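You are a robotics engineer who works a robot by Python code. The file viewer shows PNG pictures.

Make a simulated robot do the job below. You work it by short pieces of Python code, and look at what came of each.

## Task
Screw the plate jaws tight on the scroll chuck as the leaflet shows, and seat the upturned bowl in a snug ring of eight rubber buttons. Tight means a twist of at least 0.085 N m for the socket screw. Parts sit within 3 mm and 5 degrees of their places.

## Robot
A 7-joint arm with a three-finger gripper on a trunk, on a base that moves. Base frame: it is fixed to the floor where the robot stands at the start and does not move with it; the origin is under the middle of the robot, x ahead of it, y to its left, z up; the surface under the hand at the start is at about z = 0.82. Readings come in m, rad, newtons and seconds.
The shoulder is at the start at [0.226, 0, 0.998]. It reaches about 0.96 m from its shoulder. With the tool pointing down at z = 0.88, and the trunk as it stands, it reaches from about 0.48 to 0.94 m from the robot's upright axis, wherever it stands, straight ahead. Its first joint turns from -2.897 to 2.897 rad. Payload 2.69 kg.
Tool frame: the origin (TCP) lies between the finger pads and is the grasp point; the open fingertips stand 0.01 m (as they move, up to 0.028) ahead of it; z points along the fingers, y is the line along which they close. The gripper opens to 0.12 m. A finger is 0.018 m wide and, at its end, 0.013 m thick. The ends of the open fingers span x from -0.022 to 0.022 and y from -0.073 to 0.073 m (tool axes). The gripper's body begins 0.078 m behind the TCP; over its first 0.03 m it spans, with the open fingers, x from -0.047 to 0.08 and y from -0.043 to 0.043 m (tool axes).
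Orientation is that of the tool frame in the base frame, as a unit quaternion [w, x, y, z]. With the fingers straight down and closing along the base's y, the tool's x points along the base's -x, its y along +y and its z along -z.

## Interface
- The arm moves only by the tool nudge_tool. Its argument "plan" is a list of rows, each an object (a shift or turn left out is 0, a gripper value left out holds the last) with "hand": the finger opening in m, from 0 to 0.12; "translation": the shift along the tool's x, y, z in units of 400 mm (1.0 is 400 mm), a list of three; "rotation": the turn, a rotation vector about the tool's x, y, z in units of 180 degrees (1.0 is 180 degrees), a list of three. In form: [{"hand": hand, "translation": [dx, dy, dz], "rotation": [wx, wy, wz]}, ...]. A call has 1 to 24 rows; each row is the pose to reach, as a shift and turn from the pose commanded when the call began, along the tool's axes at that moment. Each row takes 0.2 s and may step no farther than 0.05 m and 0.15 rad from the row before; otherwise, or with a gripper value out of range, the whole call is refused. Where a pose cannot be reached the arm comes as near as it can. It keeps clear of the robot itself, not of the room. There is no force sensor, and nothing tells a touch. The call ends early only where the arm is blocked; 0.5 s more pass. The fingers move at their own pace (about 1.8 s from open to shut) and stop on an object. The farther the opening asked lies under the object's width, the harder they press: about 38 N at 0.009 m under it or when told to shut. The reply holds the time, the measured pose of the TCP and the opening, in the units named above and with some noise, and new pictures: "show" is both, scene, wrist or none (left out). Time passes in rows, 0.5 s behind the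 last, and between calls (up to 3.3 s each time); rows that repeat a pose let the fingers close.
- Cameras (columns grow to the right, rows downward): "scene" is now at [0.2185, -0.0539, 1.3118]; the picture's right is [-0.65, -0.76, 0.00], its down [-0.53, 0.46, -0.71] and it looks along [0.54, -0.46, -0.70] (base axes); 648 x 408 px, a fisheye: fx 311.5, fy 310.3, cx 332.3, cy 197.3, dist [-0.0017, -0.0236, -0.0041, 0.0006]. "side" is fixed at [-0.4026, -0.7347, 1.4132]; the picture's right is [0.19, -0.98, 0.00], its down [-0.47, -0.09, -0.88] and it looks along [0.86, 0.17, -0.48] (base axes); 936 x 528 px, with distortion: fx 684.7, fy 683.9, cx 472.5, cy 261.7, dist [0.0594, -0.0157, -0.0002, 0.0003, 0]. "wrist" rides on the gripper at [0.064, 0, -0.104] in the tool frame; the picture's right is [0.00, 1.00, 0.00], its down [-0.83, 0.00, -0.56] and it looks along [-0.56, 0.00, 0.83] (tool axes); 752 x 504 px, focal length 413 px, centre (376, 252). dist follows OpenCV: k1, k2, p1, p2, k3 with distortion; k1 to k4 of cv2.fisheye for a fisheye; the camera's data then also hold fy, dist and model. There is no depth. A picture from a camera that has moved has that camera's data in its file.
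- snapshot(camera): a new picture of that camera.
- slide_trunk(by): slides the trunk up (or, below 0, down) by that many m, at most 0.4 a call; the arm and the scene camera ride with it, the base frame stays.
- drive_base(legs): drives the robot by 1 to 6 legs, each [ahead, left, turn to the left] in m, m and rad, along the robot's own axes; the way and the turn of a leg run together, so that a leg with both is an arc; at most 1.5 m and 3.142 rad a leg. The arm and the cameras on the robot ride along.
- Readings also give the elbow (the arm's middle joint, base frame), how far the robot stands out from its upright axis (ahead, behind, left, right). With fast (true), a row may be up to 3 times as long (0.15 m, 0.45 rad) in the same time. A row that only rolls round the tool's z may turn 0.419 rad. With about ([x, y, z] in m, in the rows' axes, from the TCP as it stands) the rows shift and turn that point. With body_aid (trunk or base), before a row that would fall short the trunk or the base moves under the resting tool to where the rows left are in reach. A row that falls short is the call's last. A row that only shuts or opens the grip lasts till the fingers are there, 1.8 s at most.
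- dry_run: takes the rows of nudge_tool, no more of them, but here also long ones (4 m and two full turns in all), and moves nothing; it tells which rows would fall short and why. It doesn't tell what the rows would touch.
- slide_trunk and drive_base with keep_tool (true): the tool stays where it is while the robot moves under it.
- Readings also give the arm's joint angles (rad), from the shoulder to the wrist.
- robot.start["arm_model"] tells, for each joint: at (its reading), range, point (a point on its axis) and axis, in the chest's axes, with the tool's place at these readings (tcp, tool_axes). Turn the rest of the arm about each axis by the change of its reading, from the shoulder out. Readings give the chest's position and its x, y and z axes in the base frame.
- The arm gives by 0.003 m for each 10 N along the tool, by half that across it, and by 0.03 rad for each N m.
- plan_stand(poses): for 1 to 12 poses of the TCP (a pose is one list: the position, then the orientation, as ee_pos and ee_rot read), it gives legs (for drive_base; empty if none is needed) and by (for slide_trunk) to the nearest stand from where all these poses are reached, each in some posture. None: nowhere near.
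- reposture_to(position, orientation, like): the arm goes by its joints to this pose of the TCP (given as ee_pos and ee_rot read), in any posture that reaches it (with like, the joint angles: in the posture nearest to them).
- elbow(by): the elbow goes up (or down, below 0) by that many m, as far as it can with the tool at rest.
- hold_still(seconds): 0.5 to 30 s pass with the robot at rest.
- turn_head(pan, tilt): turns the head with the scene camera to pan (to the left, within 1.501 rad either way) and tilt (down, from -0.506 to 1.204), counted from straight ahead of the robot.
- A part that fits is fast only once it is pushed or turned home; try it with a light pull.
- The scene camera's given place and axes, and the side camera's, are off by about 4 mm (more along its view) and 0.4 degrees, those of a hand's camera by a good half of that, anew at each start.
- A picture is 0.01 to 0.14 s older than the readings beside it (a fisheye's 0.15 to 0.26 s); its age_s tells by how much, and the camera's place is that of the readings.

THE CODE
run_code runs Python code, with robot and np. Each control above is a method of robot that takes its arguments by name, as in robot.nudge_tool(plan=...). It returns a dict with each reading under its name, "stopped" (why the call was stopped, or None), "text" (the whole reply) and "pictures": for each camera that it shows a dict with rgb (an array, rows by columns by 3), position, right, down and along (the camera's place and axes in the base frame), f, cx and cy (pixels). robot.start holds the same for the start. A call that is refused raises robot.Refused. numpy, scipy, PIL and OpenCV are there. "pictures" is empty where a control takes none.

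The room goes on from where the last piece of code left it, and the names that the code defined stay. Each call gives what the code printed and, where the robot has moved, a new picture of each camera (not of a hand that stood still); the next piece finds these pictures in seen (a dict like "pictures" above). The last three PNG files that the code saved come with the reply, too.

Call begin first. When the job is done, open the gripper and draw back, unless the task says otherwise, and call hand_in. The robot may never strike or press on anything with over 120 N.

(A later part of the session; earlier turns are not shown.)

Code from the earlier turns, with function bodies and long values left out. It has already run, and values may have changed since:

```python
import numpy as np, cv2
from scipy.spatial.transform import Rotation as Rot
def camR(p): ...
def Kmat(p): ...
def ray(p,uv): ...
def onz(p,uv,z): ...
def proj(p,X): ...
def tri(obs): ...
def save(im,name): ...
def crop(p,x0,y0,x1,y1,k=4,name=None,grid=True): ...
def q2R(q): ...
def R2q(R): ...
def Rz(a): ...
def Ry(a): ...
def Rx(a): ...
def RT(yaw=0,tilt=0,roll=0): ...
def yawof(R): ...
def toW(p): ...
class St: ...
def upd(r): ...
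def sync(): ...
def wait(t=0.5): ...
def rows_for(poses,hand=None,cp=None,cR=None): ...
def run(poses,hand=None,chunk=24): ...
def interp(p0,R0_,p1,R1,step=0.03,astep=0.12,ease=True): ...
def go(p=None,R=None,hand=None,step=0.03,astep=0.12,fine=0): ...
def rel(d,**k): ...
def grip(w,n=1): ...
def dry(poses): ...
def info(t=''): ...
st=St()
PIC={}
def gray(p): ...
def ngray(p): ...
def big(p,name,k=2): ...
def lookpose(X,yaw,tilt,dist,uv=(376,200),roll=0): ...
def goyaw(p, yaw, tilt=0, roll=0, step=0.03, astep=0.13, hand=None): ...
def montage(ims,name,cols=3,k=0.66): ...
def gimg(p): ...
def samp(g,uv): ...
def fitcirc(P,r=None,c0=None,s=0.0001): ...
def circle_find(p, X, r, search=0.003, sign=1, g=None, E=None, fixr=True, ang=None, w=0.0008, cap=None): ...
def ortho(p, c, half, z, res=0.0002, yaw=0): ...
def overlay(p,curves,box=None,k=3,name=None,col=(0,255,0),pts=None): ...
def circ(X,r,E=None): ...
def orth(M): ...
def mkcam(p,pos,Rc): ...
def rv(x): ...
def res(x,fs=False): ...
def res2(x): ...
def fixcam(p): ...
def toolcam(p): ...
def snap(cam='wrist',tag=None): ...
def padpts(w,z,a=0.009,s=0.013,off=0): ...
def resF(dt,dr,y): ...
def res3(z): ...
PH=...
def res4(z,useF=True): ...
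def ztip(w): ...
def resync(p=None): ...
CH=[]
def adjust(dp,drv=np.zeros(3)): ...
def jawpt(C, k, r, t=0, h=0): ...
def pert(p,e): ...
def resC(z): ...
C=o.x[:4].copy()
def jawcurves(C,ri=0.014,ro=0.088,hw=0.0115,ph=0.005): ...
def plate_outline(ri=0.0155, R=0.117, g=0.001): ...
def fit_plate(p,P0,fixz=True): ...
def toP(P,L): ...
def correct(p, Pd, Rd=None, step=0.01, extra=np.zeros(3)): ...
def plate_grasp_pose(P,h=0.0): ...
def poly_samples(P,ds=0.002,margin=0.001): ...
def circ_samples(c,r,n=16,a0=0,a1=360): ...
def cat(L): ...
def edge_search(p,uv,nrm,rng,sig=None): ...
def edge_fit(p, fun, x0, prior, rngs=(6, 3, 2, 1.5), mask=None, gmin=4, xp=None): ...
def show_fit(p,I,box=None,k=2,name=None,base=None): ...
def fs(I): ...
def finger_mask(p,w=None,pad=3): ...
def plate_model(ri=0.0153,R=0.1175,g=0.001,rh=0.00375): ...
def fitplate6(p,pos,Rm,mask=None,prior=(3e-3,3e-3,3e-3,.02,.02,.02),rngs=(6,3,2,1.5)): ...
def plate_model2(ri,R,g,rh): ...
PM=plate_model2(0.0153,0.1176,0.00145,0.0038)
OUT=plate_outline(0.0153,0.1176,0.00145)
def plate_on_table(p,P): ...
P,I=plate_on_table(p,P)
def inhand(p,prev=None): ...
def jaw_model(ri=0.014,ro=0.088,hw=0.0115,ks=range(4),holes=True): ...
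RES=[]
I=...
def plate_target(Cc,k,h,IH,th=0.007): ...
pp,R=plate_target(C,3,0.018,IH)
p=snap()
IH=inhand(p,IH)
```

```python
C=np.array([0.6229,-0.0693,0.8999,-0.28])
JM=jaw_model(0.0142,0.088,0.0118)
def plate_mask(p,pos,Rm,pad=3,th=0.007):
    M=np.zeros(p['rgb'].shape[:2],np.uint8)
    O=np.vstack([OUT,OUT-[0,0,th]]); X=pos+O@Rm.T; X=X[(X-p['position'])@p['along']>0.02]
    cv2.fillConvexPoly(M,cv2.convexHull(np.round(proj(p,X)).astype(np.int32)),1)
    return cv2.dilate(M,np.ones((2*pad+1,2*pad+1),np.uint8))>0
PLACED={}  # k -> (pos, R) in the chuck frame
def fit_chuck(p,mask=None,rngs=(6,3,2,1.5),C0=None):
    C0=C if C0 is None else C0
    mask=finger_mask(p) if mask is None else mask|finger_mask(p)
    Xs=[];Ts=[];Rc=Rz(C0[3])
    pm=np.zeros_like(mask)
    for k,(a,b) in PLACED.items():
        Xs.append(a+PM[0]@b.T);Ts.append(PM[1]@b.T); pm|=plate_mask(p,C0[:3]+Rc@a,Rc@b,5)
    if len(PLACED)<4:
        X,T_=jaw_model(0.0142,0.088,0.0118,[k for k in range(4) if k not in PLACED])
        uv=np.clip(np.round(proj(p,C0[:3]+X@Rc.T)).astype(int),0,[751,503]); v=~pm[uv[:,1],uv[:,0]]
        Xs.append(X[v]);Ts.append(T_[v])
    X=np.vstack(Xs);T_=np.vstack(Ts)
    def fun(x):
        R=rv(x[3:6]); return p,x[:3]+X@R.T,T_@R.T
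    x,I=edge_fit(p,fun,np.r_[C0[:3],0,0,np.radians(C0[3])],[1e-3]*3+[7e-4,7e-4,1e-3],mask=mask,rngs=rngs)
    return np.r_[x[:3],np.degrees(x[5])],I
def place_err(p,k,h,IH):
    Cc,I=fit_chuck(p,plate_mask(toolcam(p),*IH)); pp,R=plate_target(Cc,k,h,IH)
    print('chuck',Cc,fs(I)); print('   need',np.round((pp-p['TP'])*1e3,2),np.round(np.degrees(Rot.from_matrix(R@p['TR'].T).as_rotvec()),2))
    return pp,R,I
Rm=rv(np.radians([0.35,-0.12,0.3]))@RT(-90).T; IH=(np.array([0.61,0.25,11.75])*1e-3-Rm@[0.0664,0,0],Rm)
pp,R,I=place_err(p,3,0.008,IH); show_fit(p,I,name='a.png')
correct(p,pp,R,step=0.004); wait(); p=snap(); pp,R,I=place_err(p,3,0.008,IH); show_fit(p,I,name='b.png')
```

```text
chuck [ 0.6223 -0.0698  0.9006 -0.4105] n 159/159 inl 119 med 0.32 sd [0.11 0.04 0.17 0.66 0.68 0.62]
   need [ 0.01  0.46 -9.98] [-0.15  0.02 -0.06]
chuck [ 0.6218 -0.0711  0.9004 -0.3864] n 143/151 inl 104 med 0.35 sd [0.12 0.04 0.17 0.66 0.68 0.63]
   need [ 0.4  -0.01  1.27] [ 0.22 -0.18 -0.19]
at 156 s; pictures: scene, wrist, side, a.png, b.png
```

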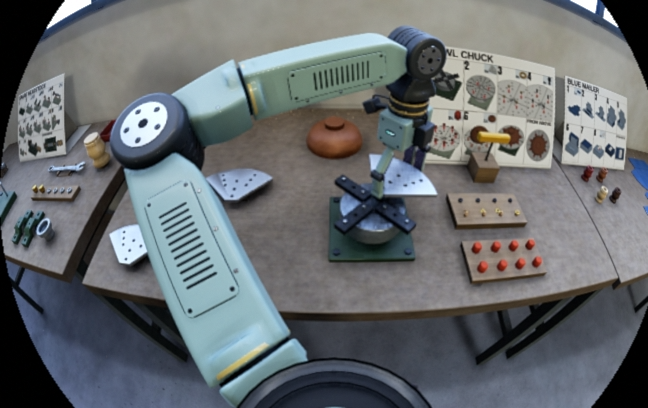

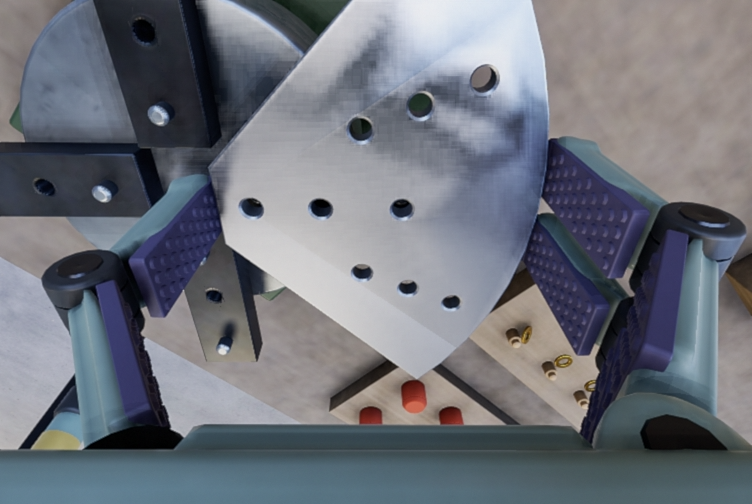

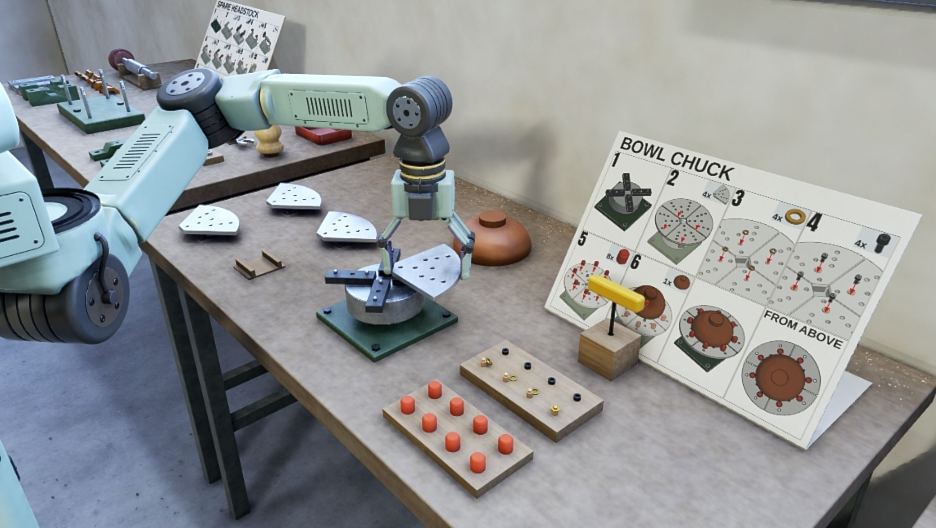

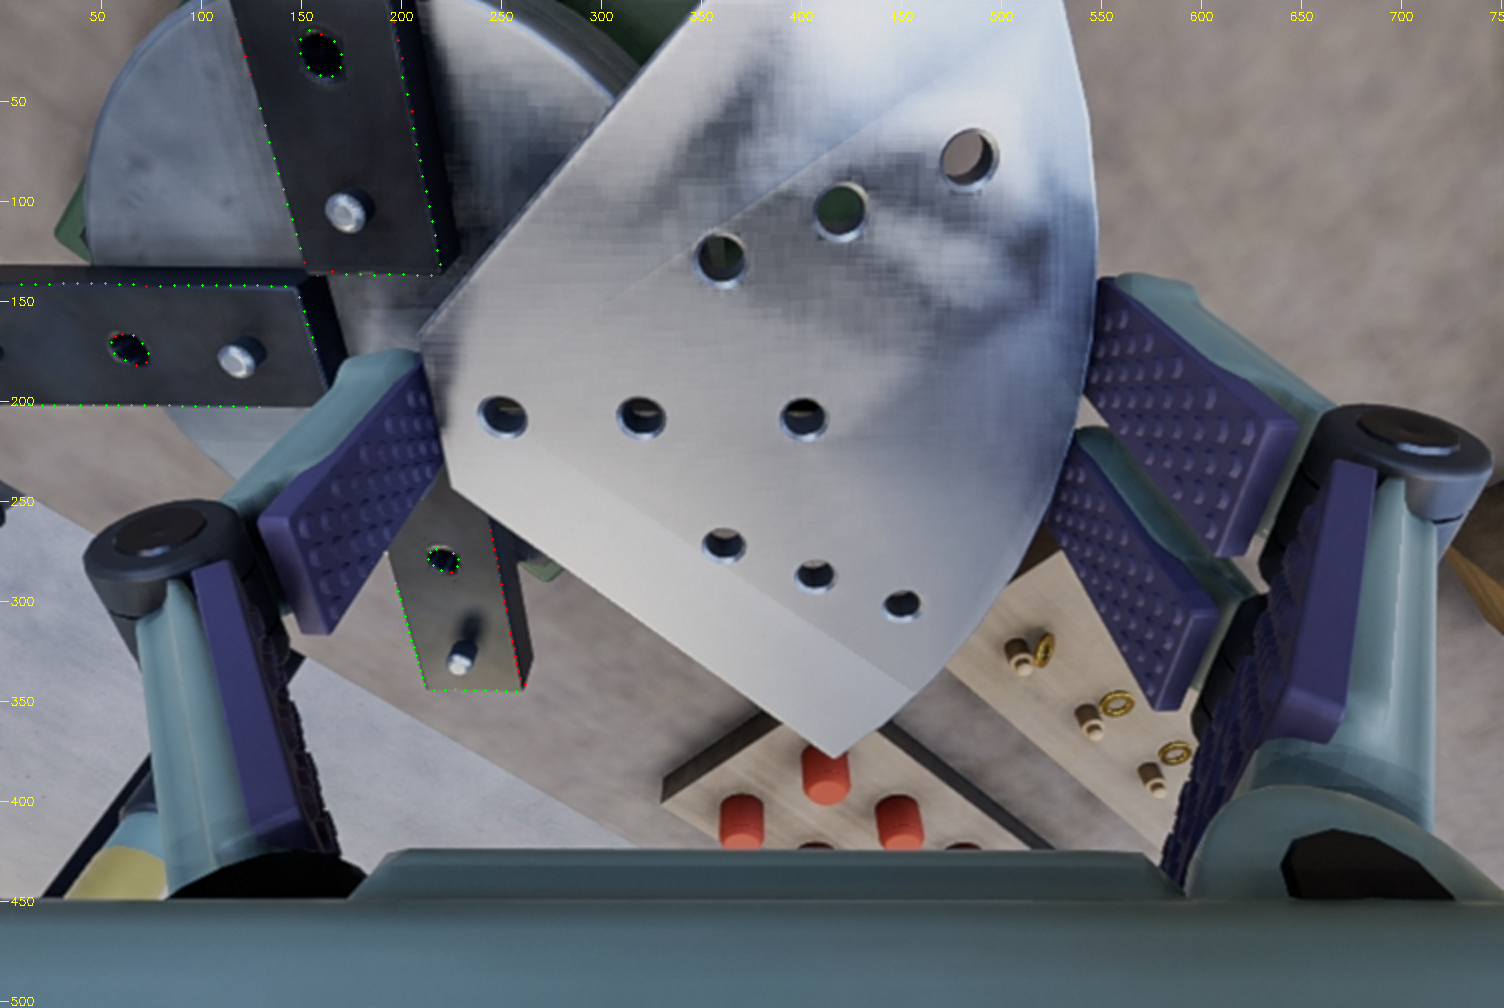

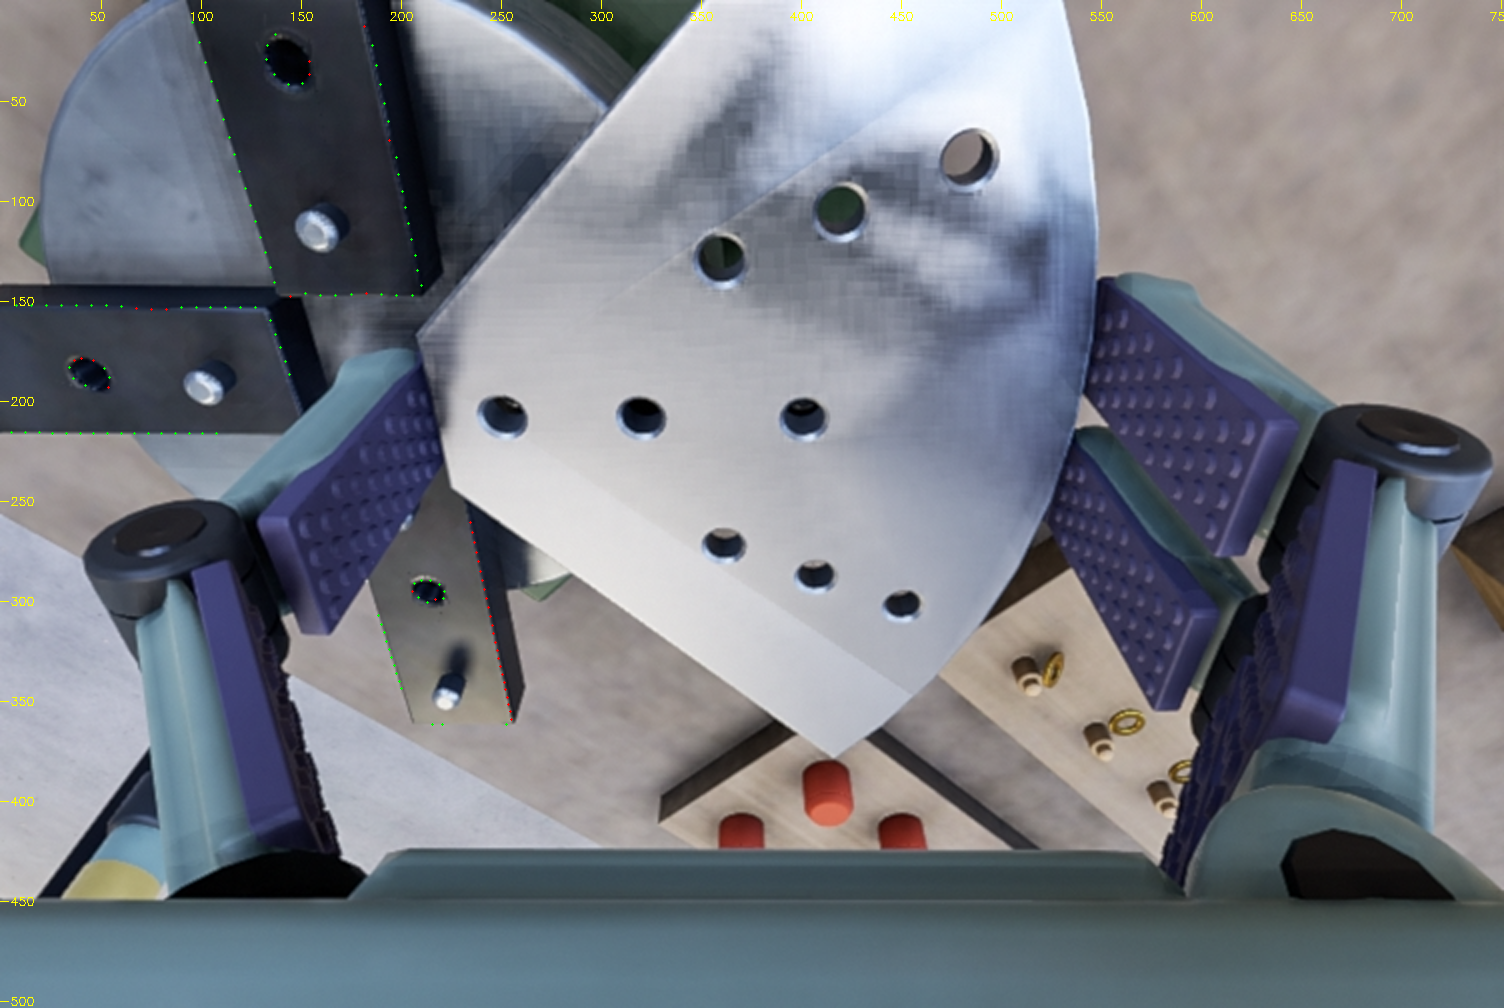

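```python
for h in (0.0055,0.0035,0.0015):
    pp,R,I=place_err(p,3,h,IH)
    correct(p,pp,None,step=0.002); wait(); p=snap(); inhand(p,IH)
pp,R,I=place_err(p,3,0,IH); big(p,'a.png'); crop(snap('side'),320,200,500,320,6,'b.png')
```

```text
chuck [ 0.6218 -0.0711  0.9004 -0.3864] n 143/151 inl 104 med 0.35 sd [0.12 0.04 0.17 0.66 0.68 0.63]
   need [ 0.4  -0.01 -1.23] [ 0.22 -0.18 -0.19]
inhand [ 0.61  0.28 11.63] [ 0.61 -0.02  0.31] n 205/213 inl 159 med 0.28 sd [0.05 0.04 0.07 2.31 1.67 0.83]
chuck [ 0.6226 -0.0701  0.9009 -0.4053] n 149/150 inl 106 med 0.33 sd [0.13 0.04 0.17 0.66 0.68 0.64]
   need [-0.23 -0.42 -2.64] [ 0.21 -0.01 -0.13]
inhand [ 0.62  0.28 11.64] [ 0.62 -0.05  0.32] n 207/213 inl 153 med 0.32 sd [0.05 0.04 0.07 2.32 1.69 0.82]
chuck [ 0.6229 -0.0691  0.9005 -0.3719] n 143/145 inl 90 med 0.48 sd [0.14 0.04 0.2  0.67 0.68 0.68]
   need [-0.65  0.41 -3.59] [ 0.1  -0.02 -0.15]
inhand [ 0.53  0.22 11.63] [0.35 0.07 0.3 ] n 205/213 inl 166 med 0.23 sd [0.04 0.04 0.07 2.22 1.58 0.79]
chuck [ 0.6232 -0.0696  0.9    -0.4017] n 137/140 inl 93 med 0.43 sd [0.12 0.04 0.17 0.66 0.68 0.68]
   need [-0.41 -0.34 -1.36] [ 0.13 -0.06 -0.14]
at 160 s; pictures: scene, wrist, side, a.png, b.png
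```

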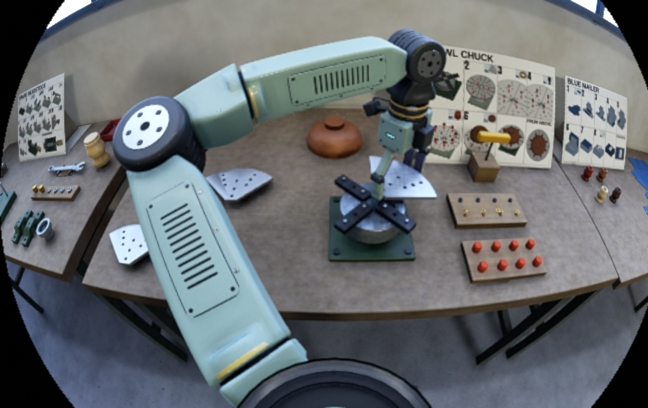

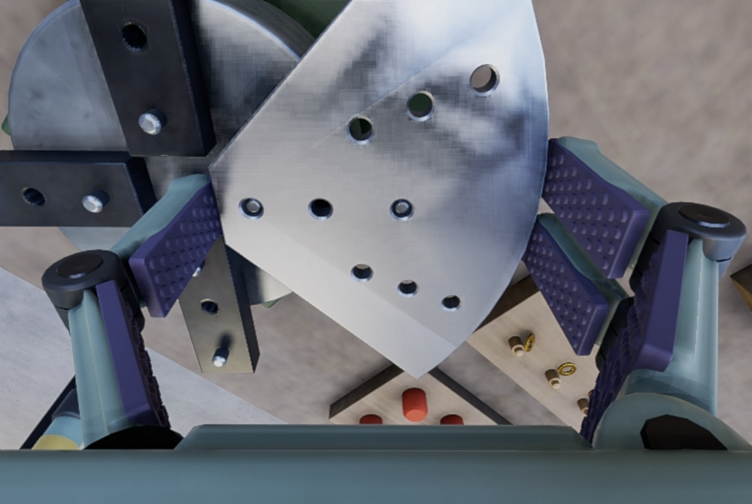

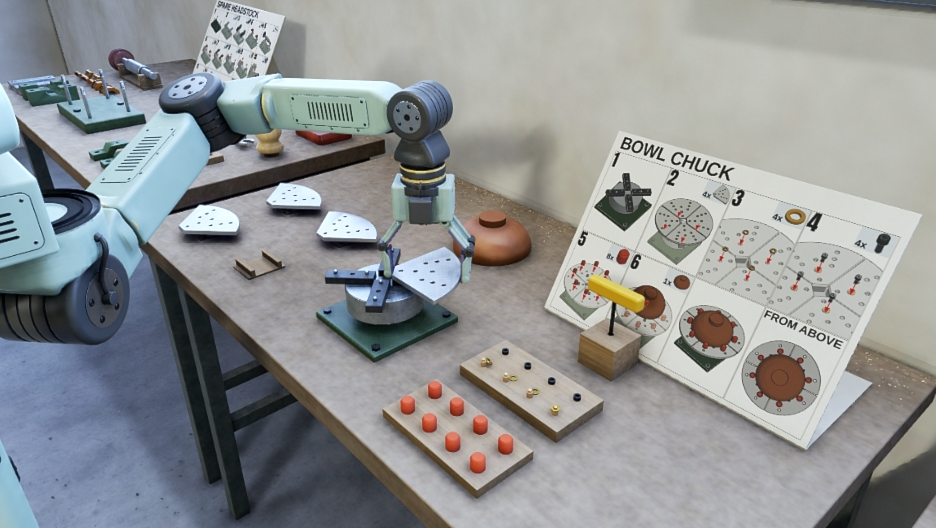

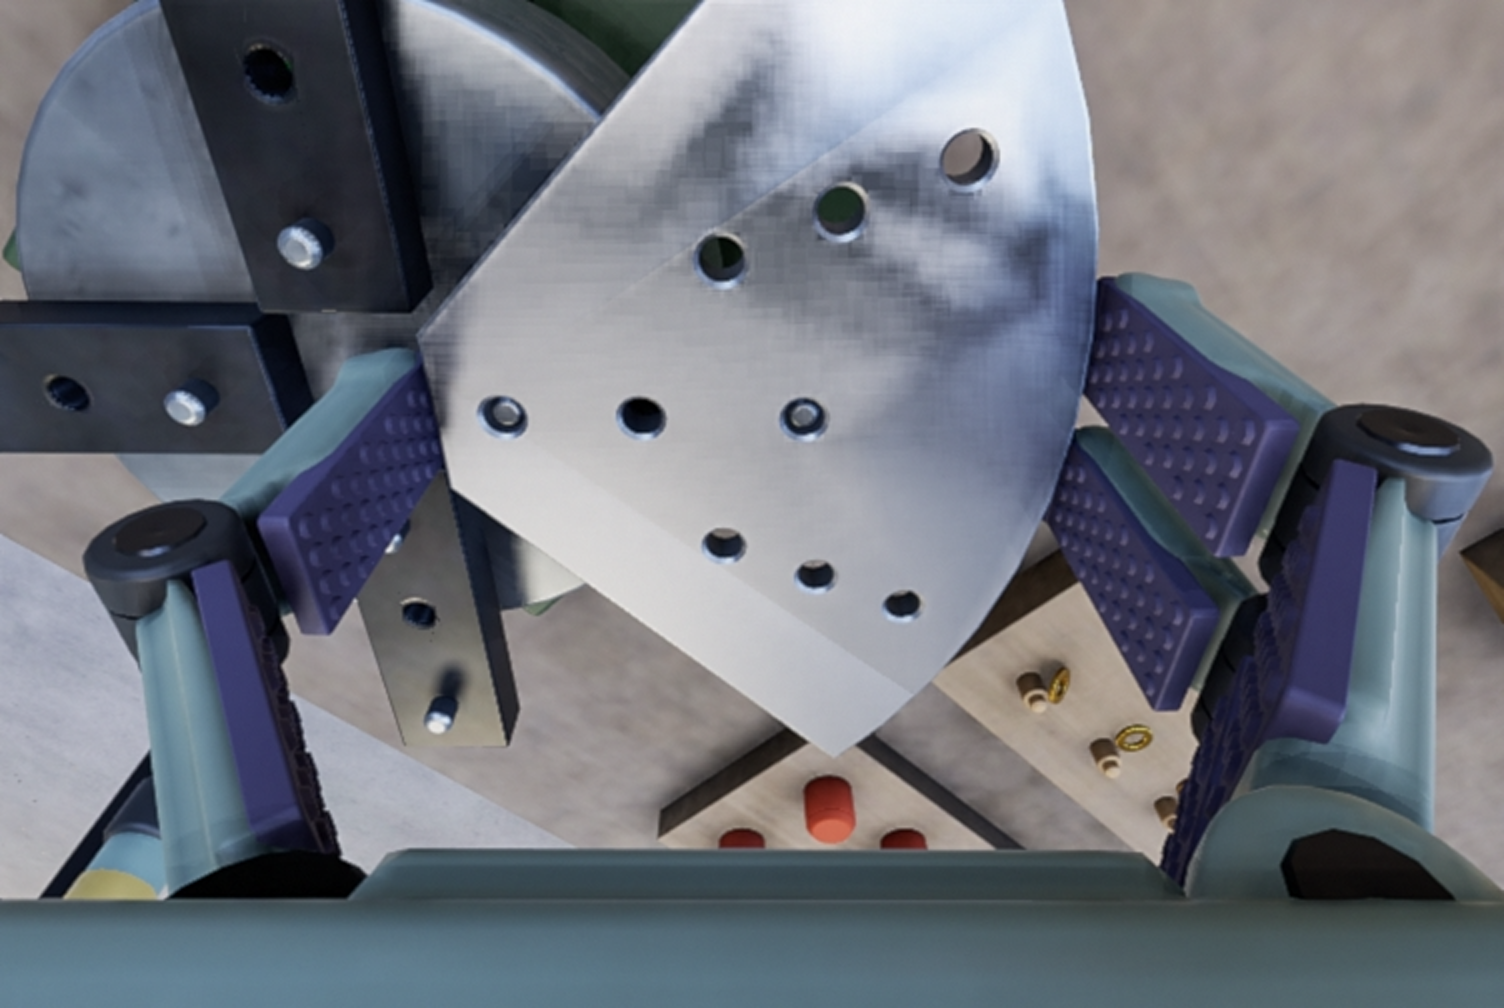

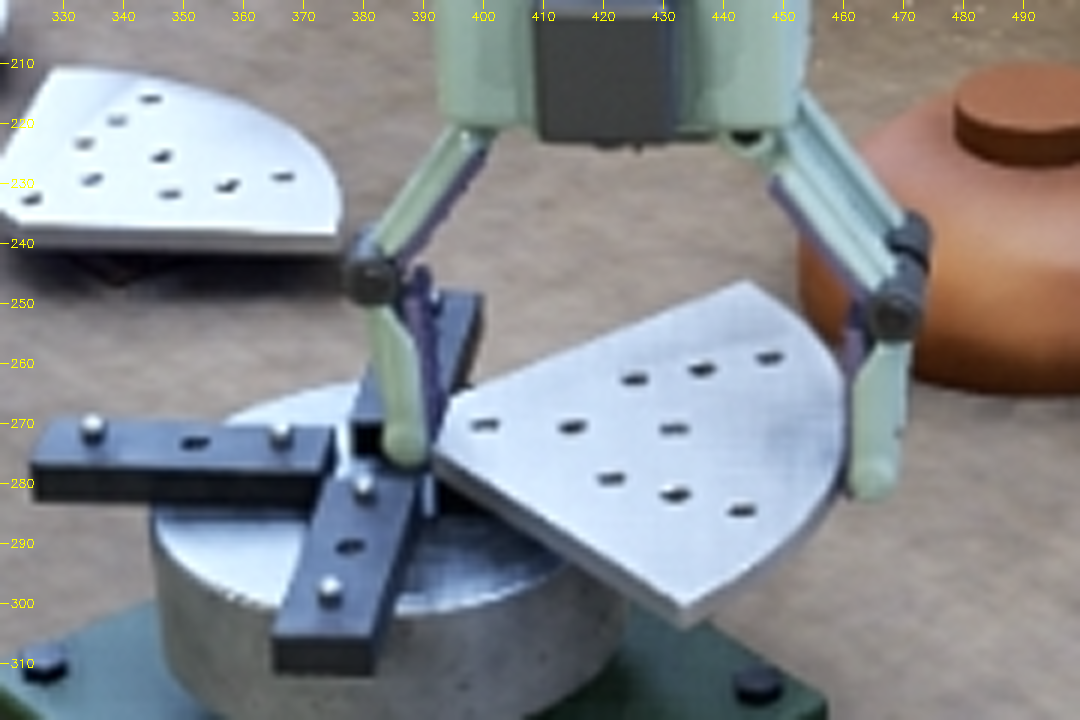

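```python
for i in range(2):
    rel([0,0,-0.0017]); wait(); p=snap(); ih=inhand(p,IH); pp,R,I=place_err(p,3,0,ih)
grip(0.112,2); wait(); p=snap(); ih=inhand(p,IH); pp,R,I=place_err(p,3,0,ih)
rel([0,0,0.02],step=0.005); rel([0,0,0.04],step=0.02,hand=0.12); wait(); p=snap()
def check_plate(p,k):
    pos=C[:3]+[0,0,0.007]; Rm=Rz(C[3]+45+90*k)
    pos,Rm,I=fitplate6(p,pos,Rm,finger_mask(p),prior=(2e-3,2e-3,2e-3,.01,.01,.01))
    Cc,I2=fit_chuck(p,plate_mask(p,pos,Rm))
    a=Rz(-Cc[3])@(pos-Cc[:3]); b=Rz(-Cc[3])@Rm
    print('plate',k,'mid hole off',np.round((a+b@PH[1]-Rz(45+90*k)@PH[1])*1e3,2),'rot',np.round(np.degrees(Rot.from_matrix(Rz(-45-90*k)@b).as_rotvec()),2),fs(I),'|',fs(I2))
    return a,b
ab=check_plate(p,3); big(p,'a.png')
```

```text
inhand [ 0.59  0.27 11.64] [ 0.49 -0.04  0.31] n 204/213 inl 161 med 0.26 sd [0.05 0.04 0.07 2.32 1.69 0.81]
chuck [ 0.6232 -0.0697  0.9    -0.4003] n 134/138 inl 89 med 0.45 sd [0.14 0.04 0.19 0.67 0.68 0.69]
   need [ 0.1  -0.29 -1.45] [-0.04 -0.1  -0.13]
inhand [ 0.5   0.16 11.58] [0.24 0.16 0.28] n 208/213 inl 166 med 0.23 sd [0.04 0.04 0.07 2.13 1.52 0.79]
chuck [ 0.6229 -0.07    0.9011 -0.4005] n 135/138 inl 87 med 0.51 sd [0.14 0.04 0.19 0.67 0.68 0.7 ]
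   need [ 0.55 -0.03 -1.6 ] [ 0.04  0.28 -0.08]
inhand [0.99 0.32 8.31] [ 0.86 -0.32  0.41] n 228/237 inl 171 med 0.32 sd [0.04 0.04 0.06 1.95 1.49 0.8 ]
chuck [ 0.6222 -0.0705  0.9002 -0.424 ] n 145/149 inl 98 med 0.31 sd [0.12 0.04 0.16 0.66 0.67 0.6 ]
   need [ 0.11 -0.   -1.34] [-0.11 -0.53  0.05]
plate 3 mid hole off [-0.09 -0.02  9.1 ] rot [ 0.14 -0.03 -0.22] n 220/233 inl 176 med 0.25 sd [0.06 0.04 0.12 2.46 3.65 1.03] | n 221/221 inl 189 med 0.20 sd [0.1  0.04 0.17 0.64 0.68 0.58]
at 166 s; pictures: scene, wrist, side, a.png
```

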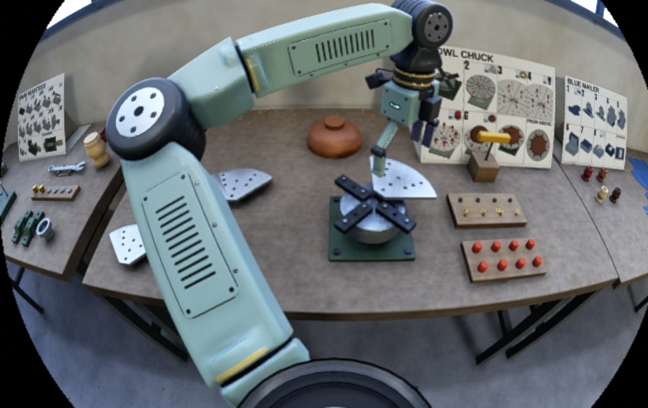

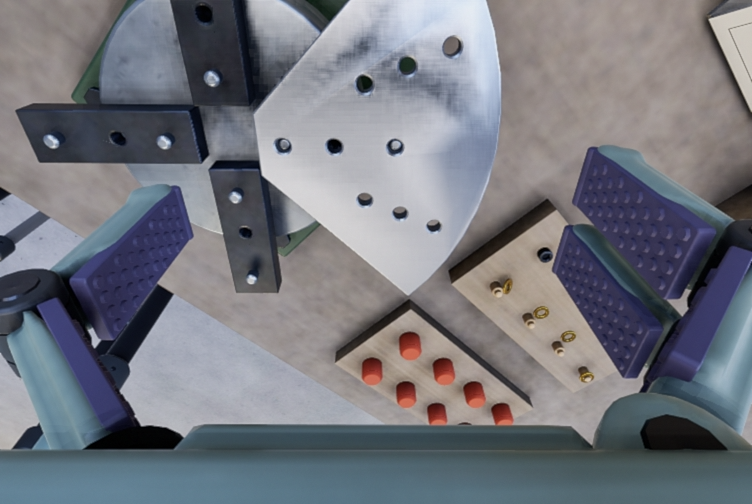

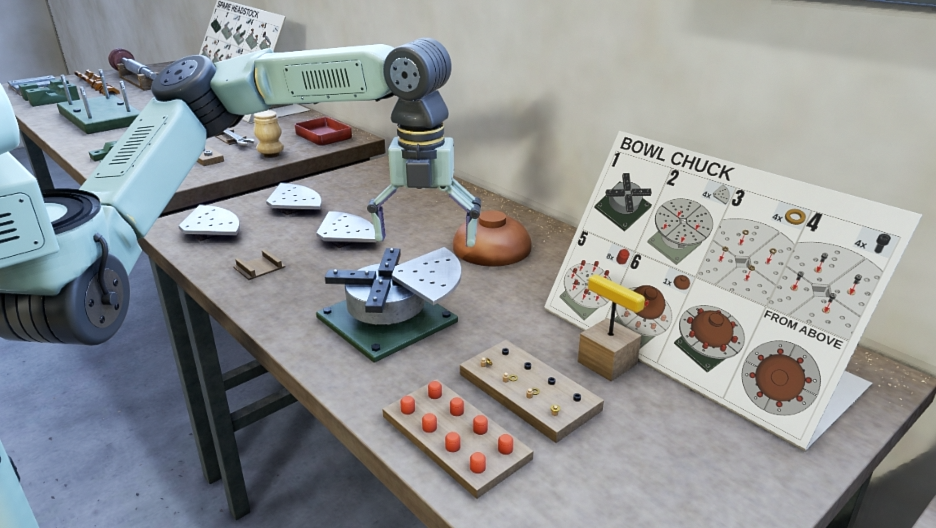

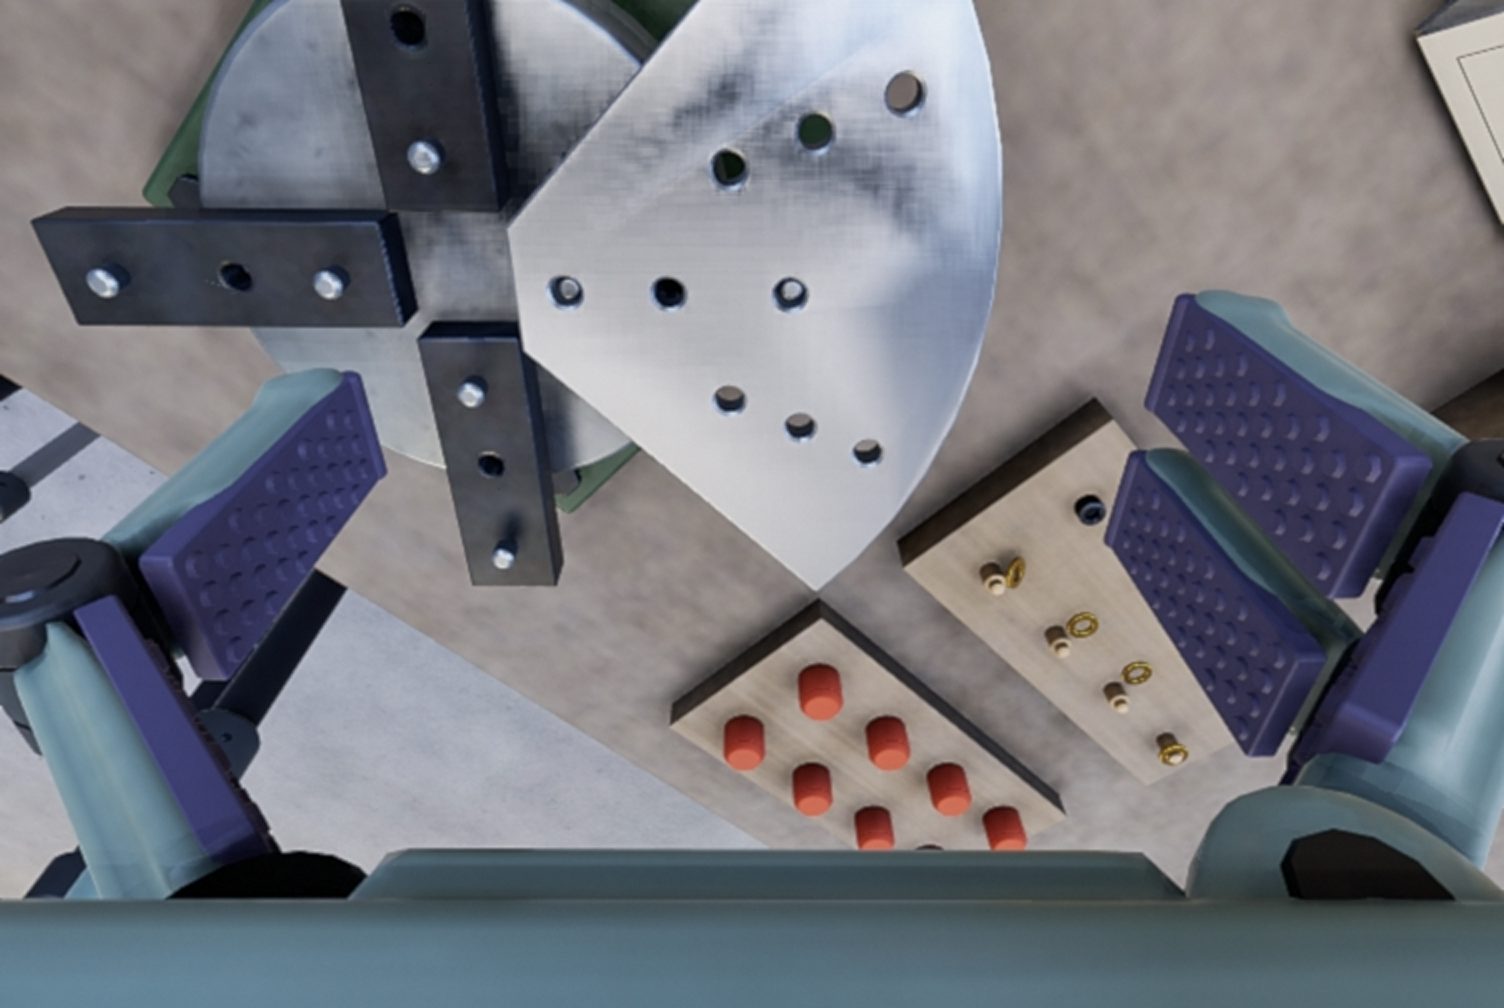

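```python
X=jawpt(C,3,0.015,0,0.004)
goyaw([0.62,-0.07,1.0],120,0); goyaw([0.60,-0.06,1.0],-45,0)
pp,R=lookpose(X,-45,25,0.16,(376,250)); print(pp); 
goyaw(pp,-45,25); wait(); info(); p=snap()
ab=check_plate(p,3)
Cc,I=fit_chuck(p,plate_mask(p,C[:3]+[0,0,0.008],Rz(C[3]+315)))
cs=[[jawpt(Cc,3,0.0153,t,h) for t in (-0.02,-0.013)] for h in (0,0.008)]+[[jawpt(Cc,3,0.0142,t,0) for t in (0.006,0.012)]]
overlay(p,cs,(290,190,470,320),8,'a.png')
```

```text
[ 0.609  -0.0554  0.9217]
 p [ 0.6096 -0.0575  0.9209] err(mm) [ 0.69 -2.08 -0.78] yaw -45.14 z [ 0.2981 -0.2954 -0.9077] rerr [ 0.26  0.   -0.14] w 0.1201 q [-1.154  1.548  1.11   2.349  1.436  1.515  2.719]
plate 3 mid hole off [-2.61  1.85  9.36] rot [-0.05 -0.11 -0.11] n 238/259 inl 185 med 0.25 sd [0.22 0.21 0.16 1.22 1.3  2.01] | n 188/191 inl 153 med 0.29 sd [0.11 0.1  0.11 0.62 0.62 0.66]
at 177 s; pictures: scene, wrist, side, a.png
```

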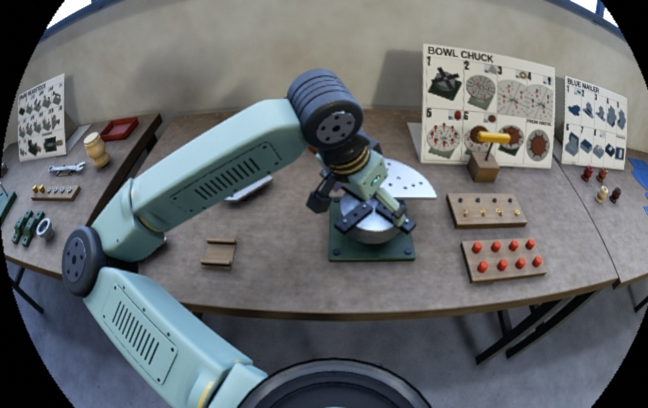

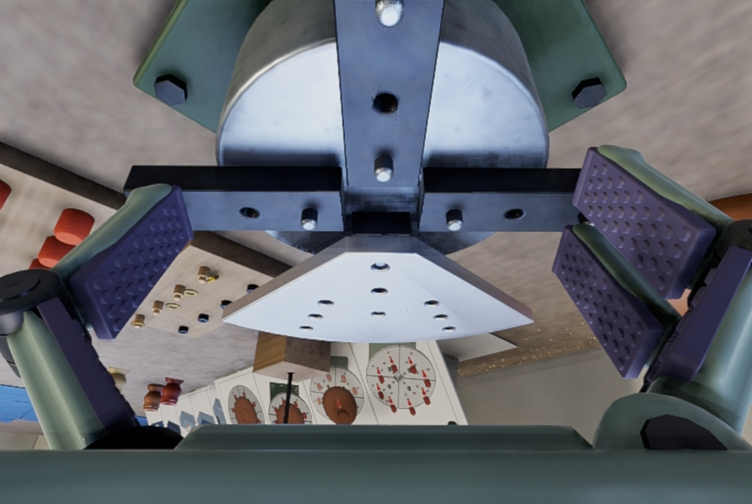

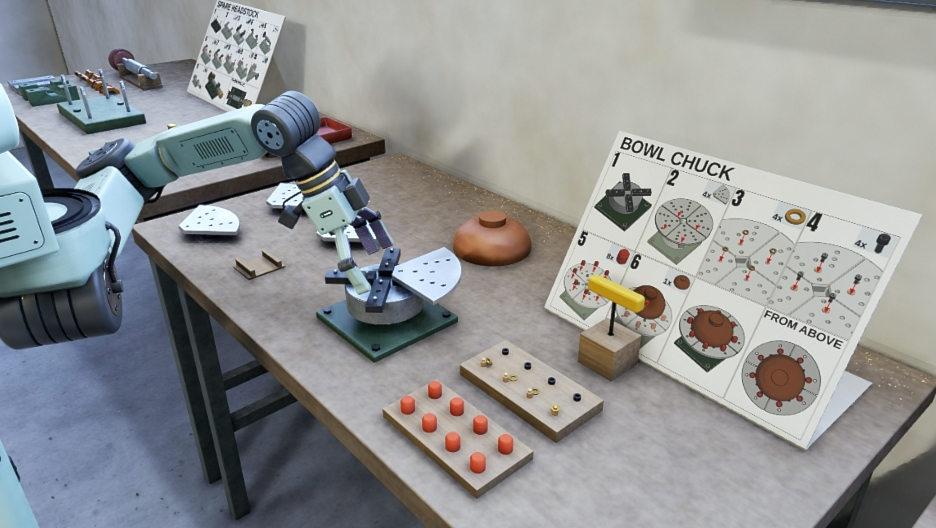

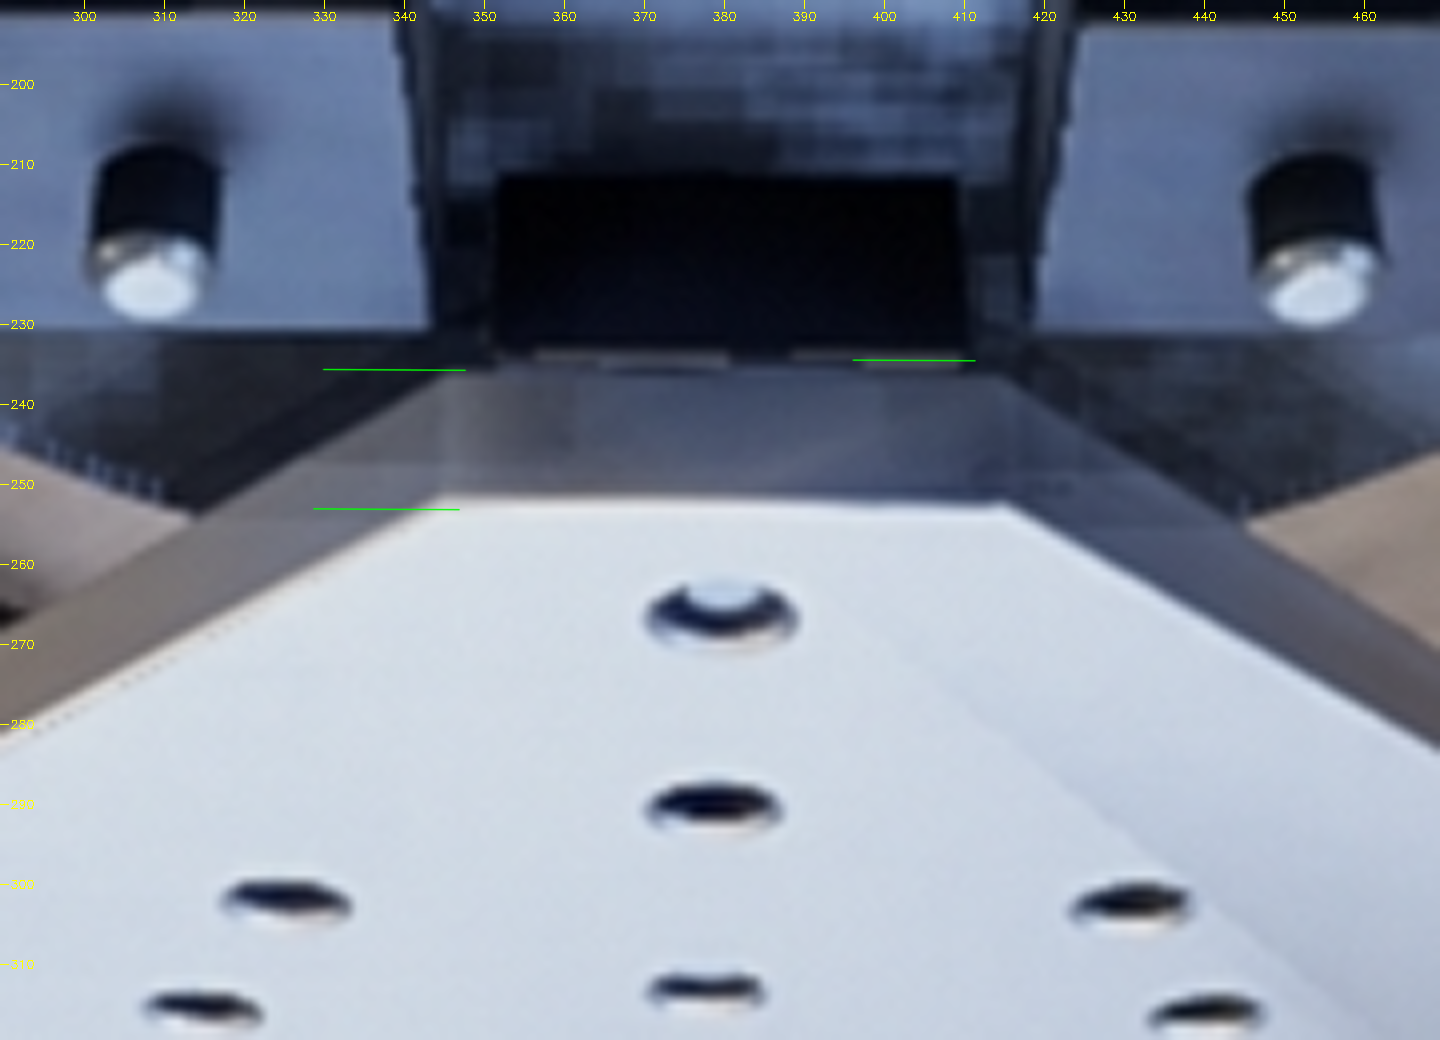

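```python
PLACED[3]=(np.array([0,0,0.0084]),Rz(315-0.1))
def plate_target(Cc,k,h,IH,th=0.0084):
    Rp=Rz(Cc[3]+45+90*k); pp=np.array(Cc[:3])+[0,0,th+h]
    R=Rp@IH[1].T; return pp-R@IH[0],R
def plate_grasp_pose(P,h=0.0): return toP(P,[0.0664,0,0.0112+h]),RT(P[3]-90)
def pick_plate(P):
    pp,R=plate_grasp_pose(P,0.05); go(pp,R,step=0.02); wait()
    p=snap(); P,n_,e=fit_plate(p,P,False); P,I=plate_on_table(p,P); print(P,n_,fs(I)); assert I['inl']>150
    correct(p,*plate_grasp_pose(P,0.012)); wait()
    p=snap(); P,I=plate_on_table(p,P); print(P,fs(I)); assert I['inl']>140
    correct(p,*plate_grasp_pose(P),step=0.005); wait()
    p=snap(); P,I=plate_on_table(p,P); d=plate_grasp_pose(P)[0]-p['TP']; print(d*1e3)
    if abs(d).max()>0.001: correct(p,*plate_grasp_pose(P),step=0.005); wait()
    grip(0.108);grip(0.092,3);wait();print(st.w); assert 0.099<st.w<0.104
    rel([0,0,0.012],step=0.004);wait();IH=inhand(snap())
    rel([0,0,0.11],step=0.015);wait();IH=inhand(snap(),IH);print(st.w)
    return IH
rel([0,0,0.07],step=0.02)
goyaw([0.62,0.0,1.02],60,0); goyaw([0.72,0.22,1.0],270,0); info()
IH=pick_plate(np.array([0.6637,0.2198,0.8424,-0.3]))
```

```text
p [0.7228 0.2199 1.0018] err(mm) [ 2.75 -0.09  1.8 ] yaw -90.27 z [ 0.0009  0.0018 -1.    ] rerr [ 0.1  -0.05 -0.27] w 0.1201 q [-1.189  2.011  1.433  1.421  1.148  1.758 -1.864]
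[ 0.663   0.2207  0.8424 -0.1959] 9 n 227/233 inl 224 med 0.17 sd [0.03 0.04 0.09 0.91 0.94 0.84]
[ 0.6625  0.221   0.8422 -0.2618] n 235/236 inl 213 med 0.29 sd [0.03 0.04 0.06 0.85 0.89 0.8 ]
[ 0.8932 -0.2983 -1.0213]
0.1028
inhand [-0.26  0.17 11.43] [-0.02  0.19  0.21] n 210/212 inl 177 med 0.21 sd [0.04 0.03 0.07 1.97 1.43 0.75]
inhand [-0.3   0.18 11.62] [-0.17  0.09  0.23] n 212/212 inl 168 med 0.25 sd [0.04 0.03 0.07 2.03 1.5  0.75]
0.1028
at 203 s; pictures: scene, wrist, side
```

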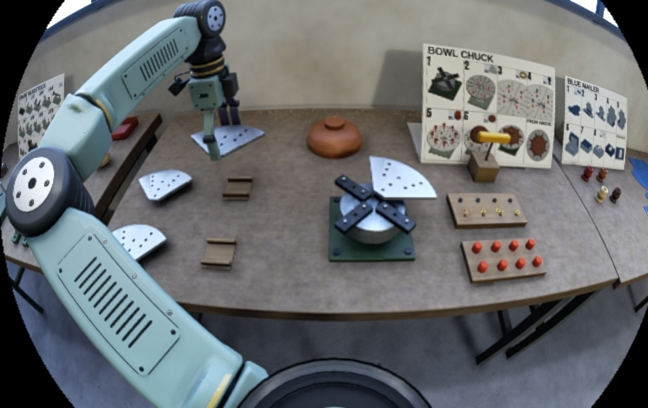

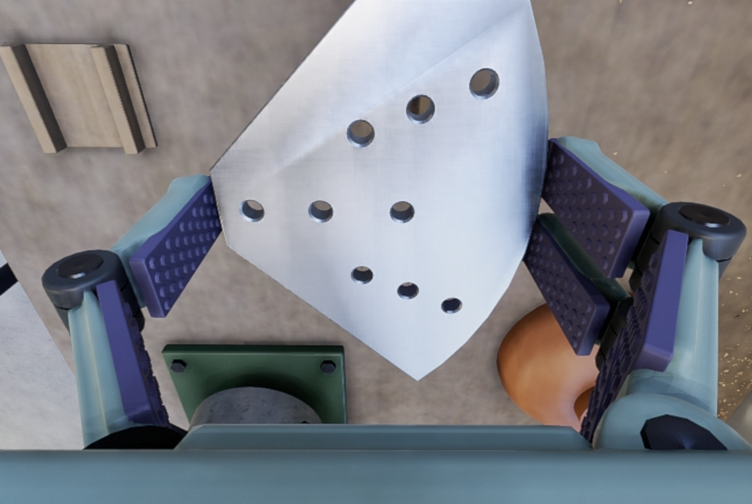

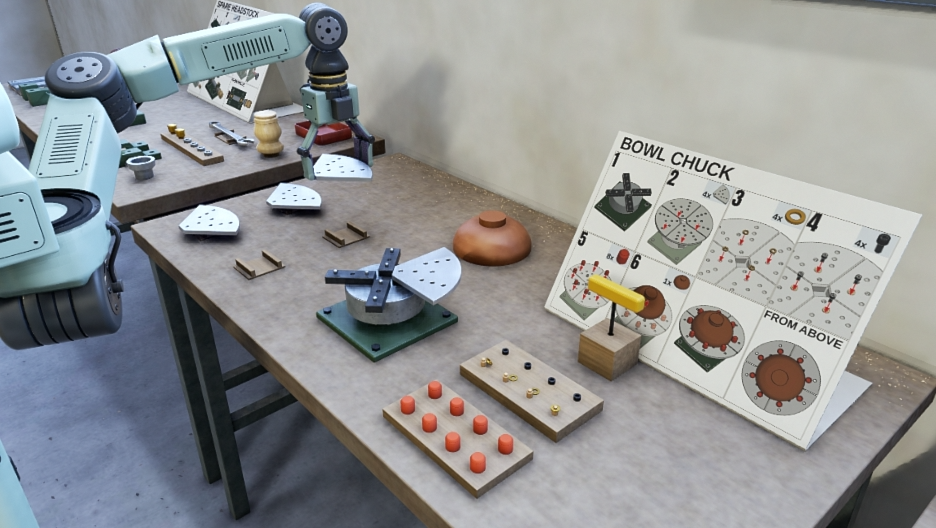

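```python
def bring_plate(k,IH):
    yaw=45+90*k-90
    pp,R=plate_target(C,k,0.06,IH); goyaw(pp,yaw,0,step=0.02,astep=0.12)
    pp,R=plate_target(C,k,0.02,IH); go(pp,R,step=0.01); wait(); p=snap(); inhand(p,IH)
    pp,R,I=place_err(p,k,0.009,IH); correct(p,pp,R,step=0.004); wait(); p=snap()
    pp,R,I=place_err(p,k,0.0065,IH); show_fit(p,I,name='a.png')
    return p
def seat_plate(k,IH,p):
    for h in (0.0065,0.004,0.001):
        pp,R,I=place_err(p,k,h,IH)
        correct(p,pp,R if h>0.006 else None,step=0.002); wait(); p=snap(); inhand(p,IH)
    pp,R,I=place_err(p,k,0,IH); return p,pp-p['TP']
p=bring_plate(2,IH)
```

```text
inhand [-0.17  0.2  11.22] [ 0.17 -0.12  0.21] n 206/212 inl 149 med 0.35 sd [0.04 0.03 0.07 2.2  1.69 0.87]
chuck [ 0.6224 -0.0692  0.9005 -0.3268] n 172/176 inl 140 med 0.27 sd [0.03 0.11 0.17 0.65 0.65 0.47]
   need [ -0.49   1.29 -12.26] [ 0.24 -0.07  0.15]
chuck [ 0.6231 -0.0694  0.9002 -0.2988] n 170/172 inl 132 med 0.35 sd [0.03 0.1  0.14 0.65 0.65 0.47]
   need [ 0.71 -0.82 -2.63] [-0.36 -0.03  0.11]
at 212 s; pictures: scene, wrist, side, a.png
```

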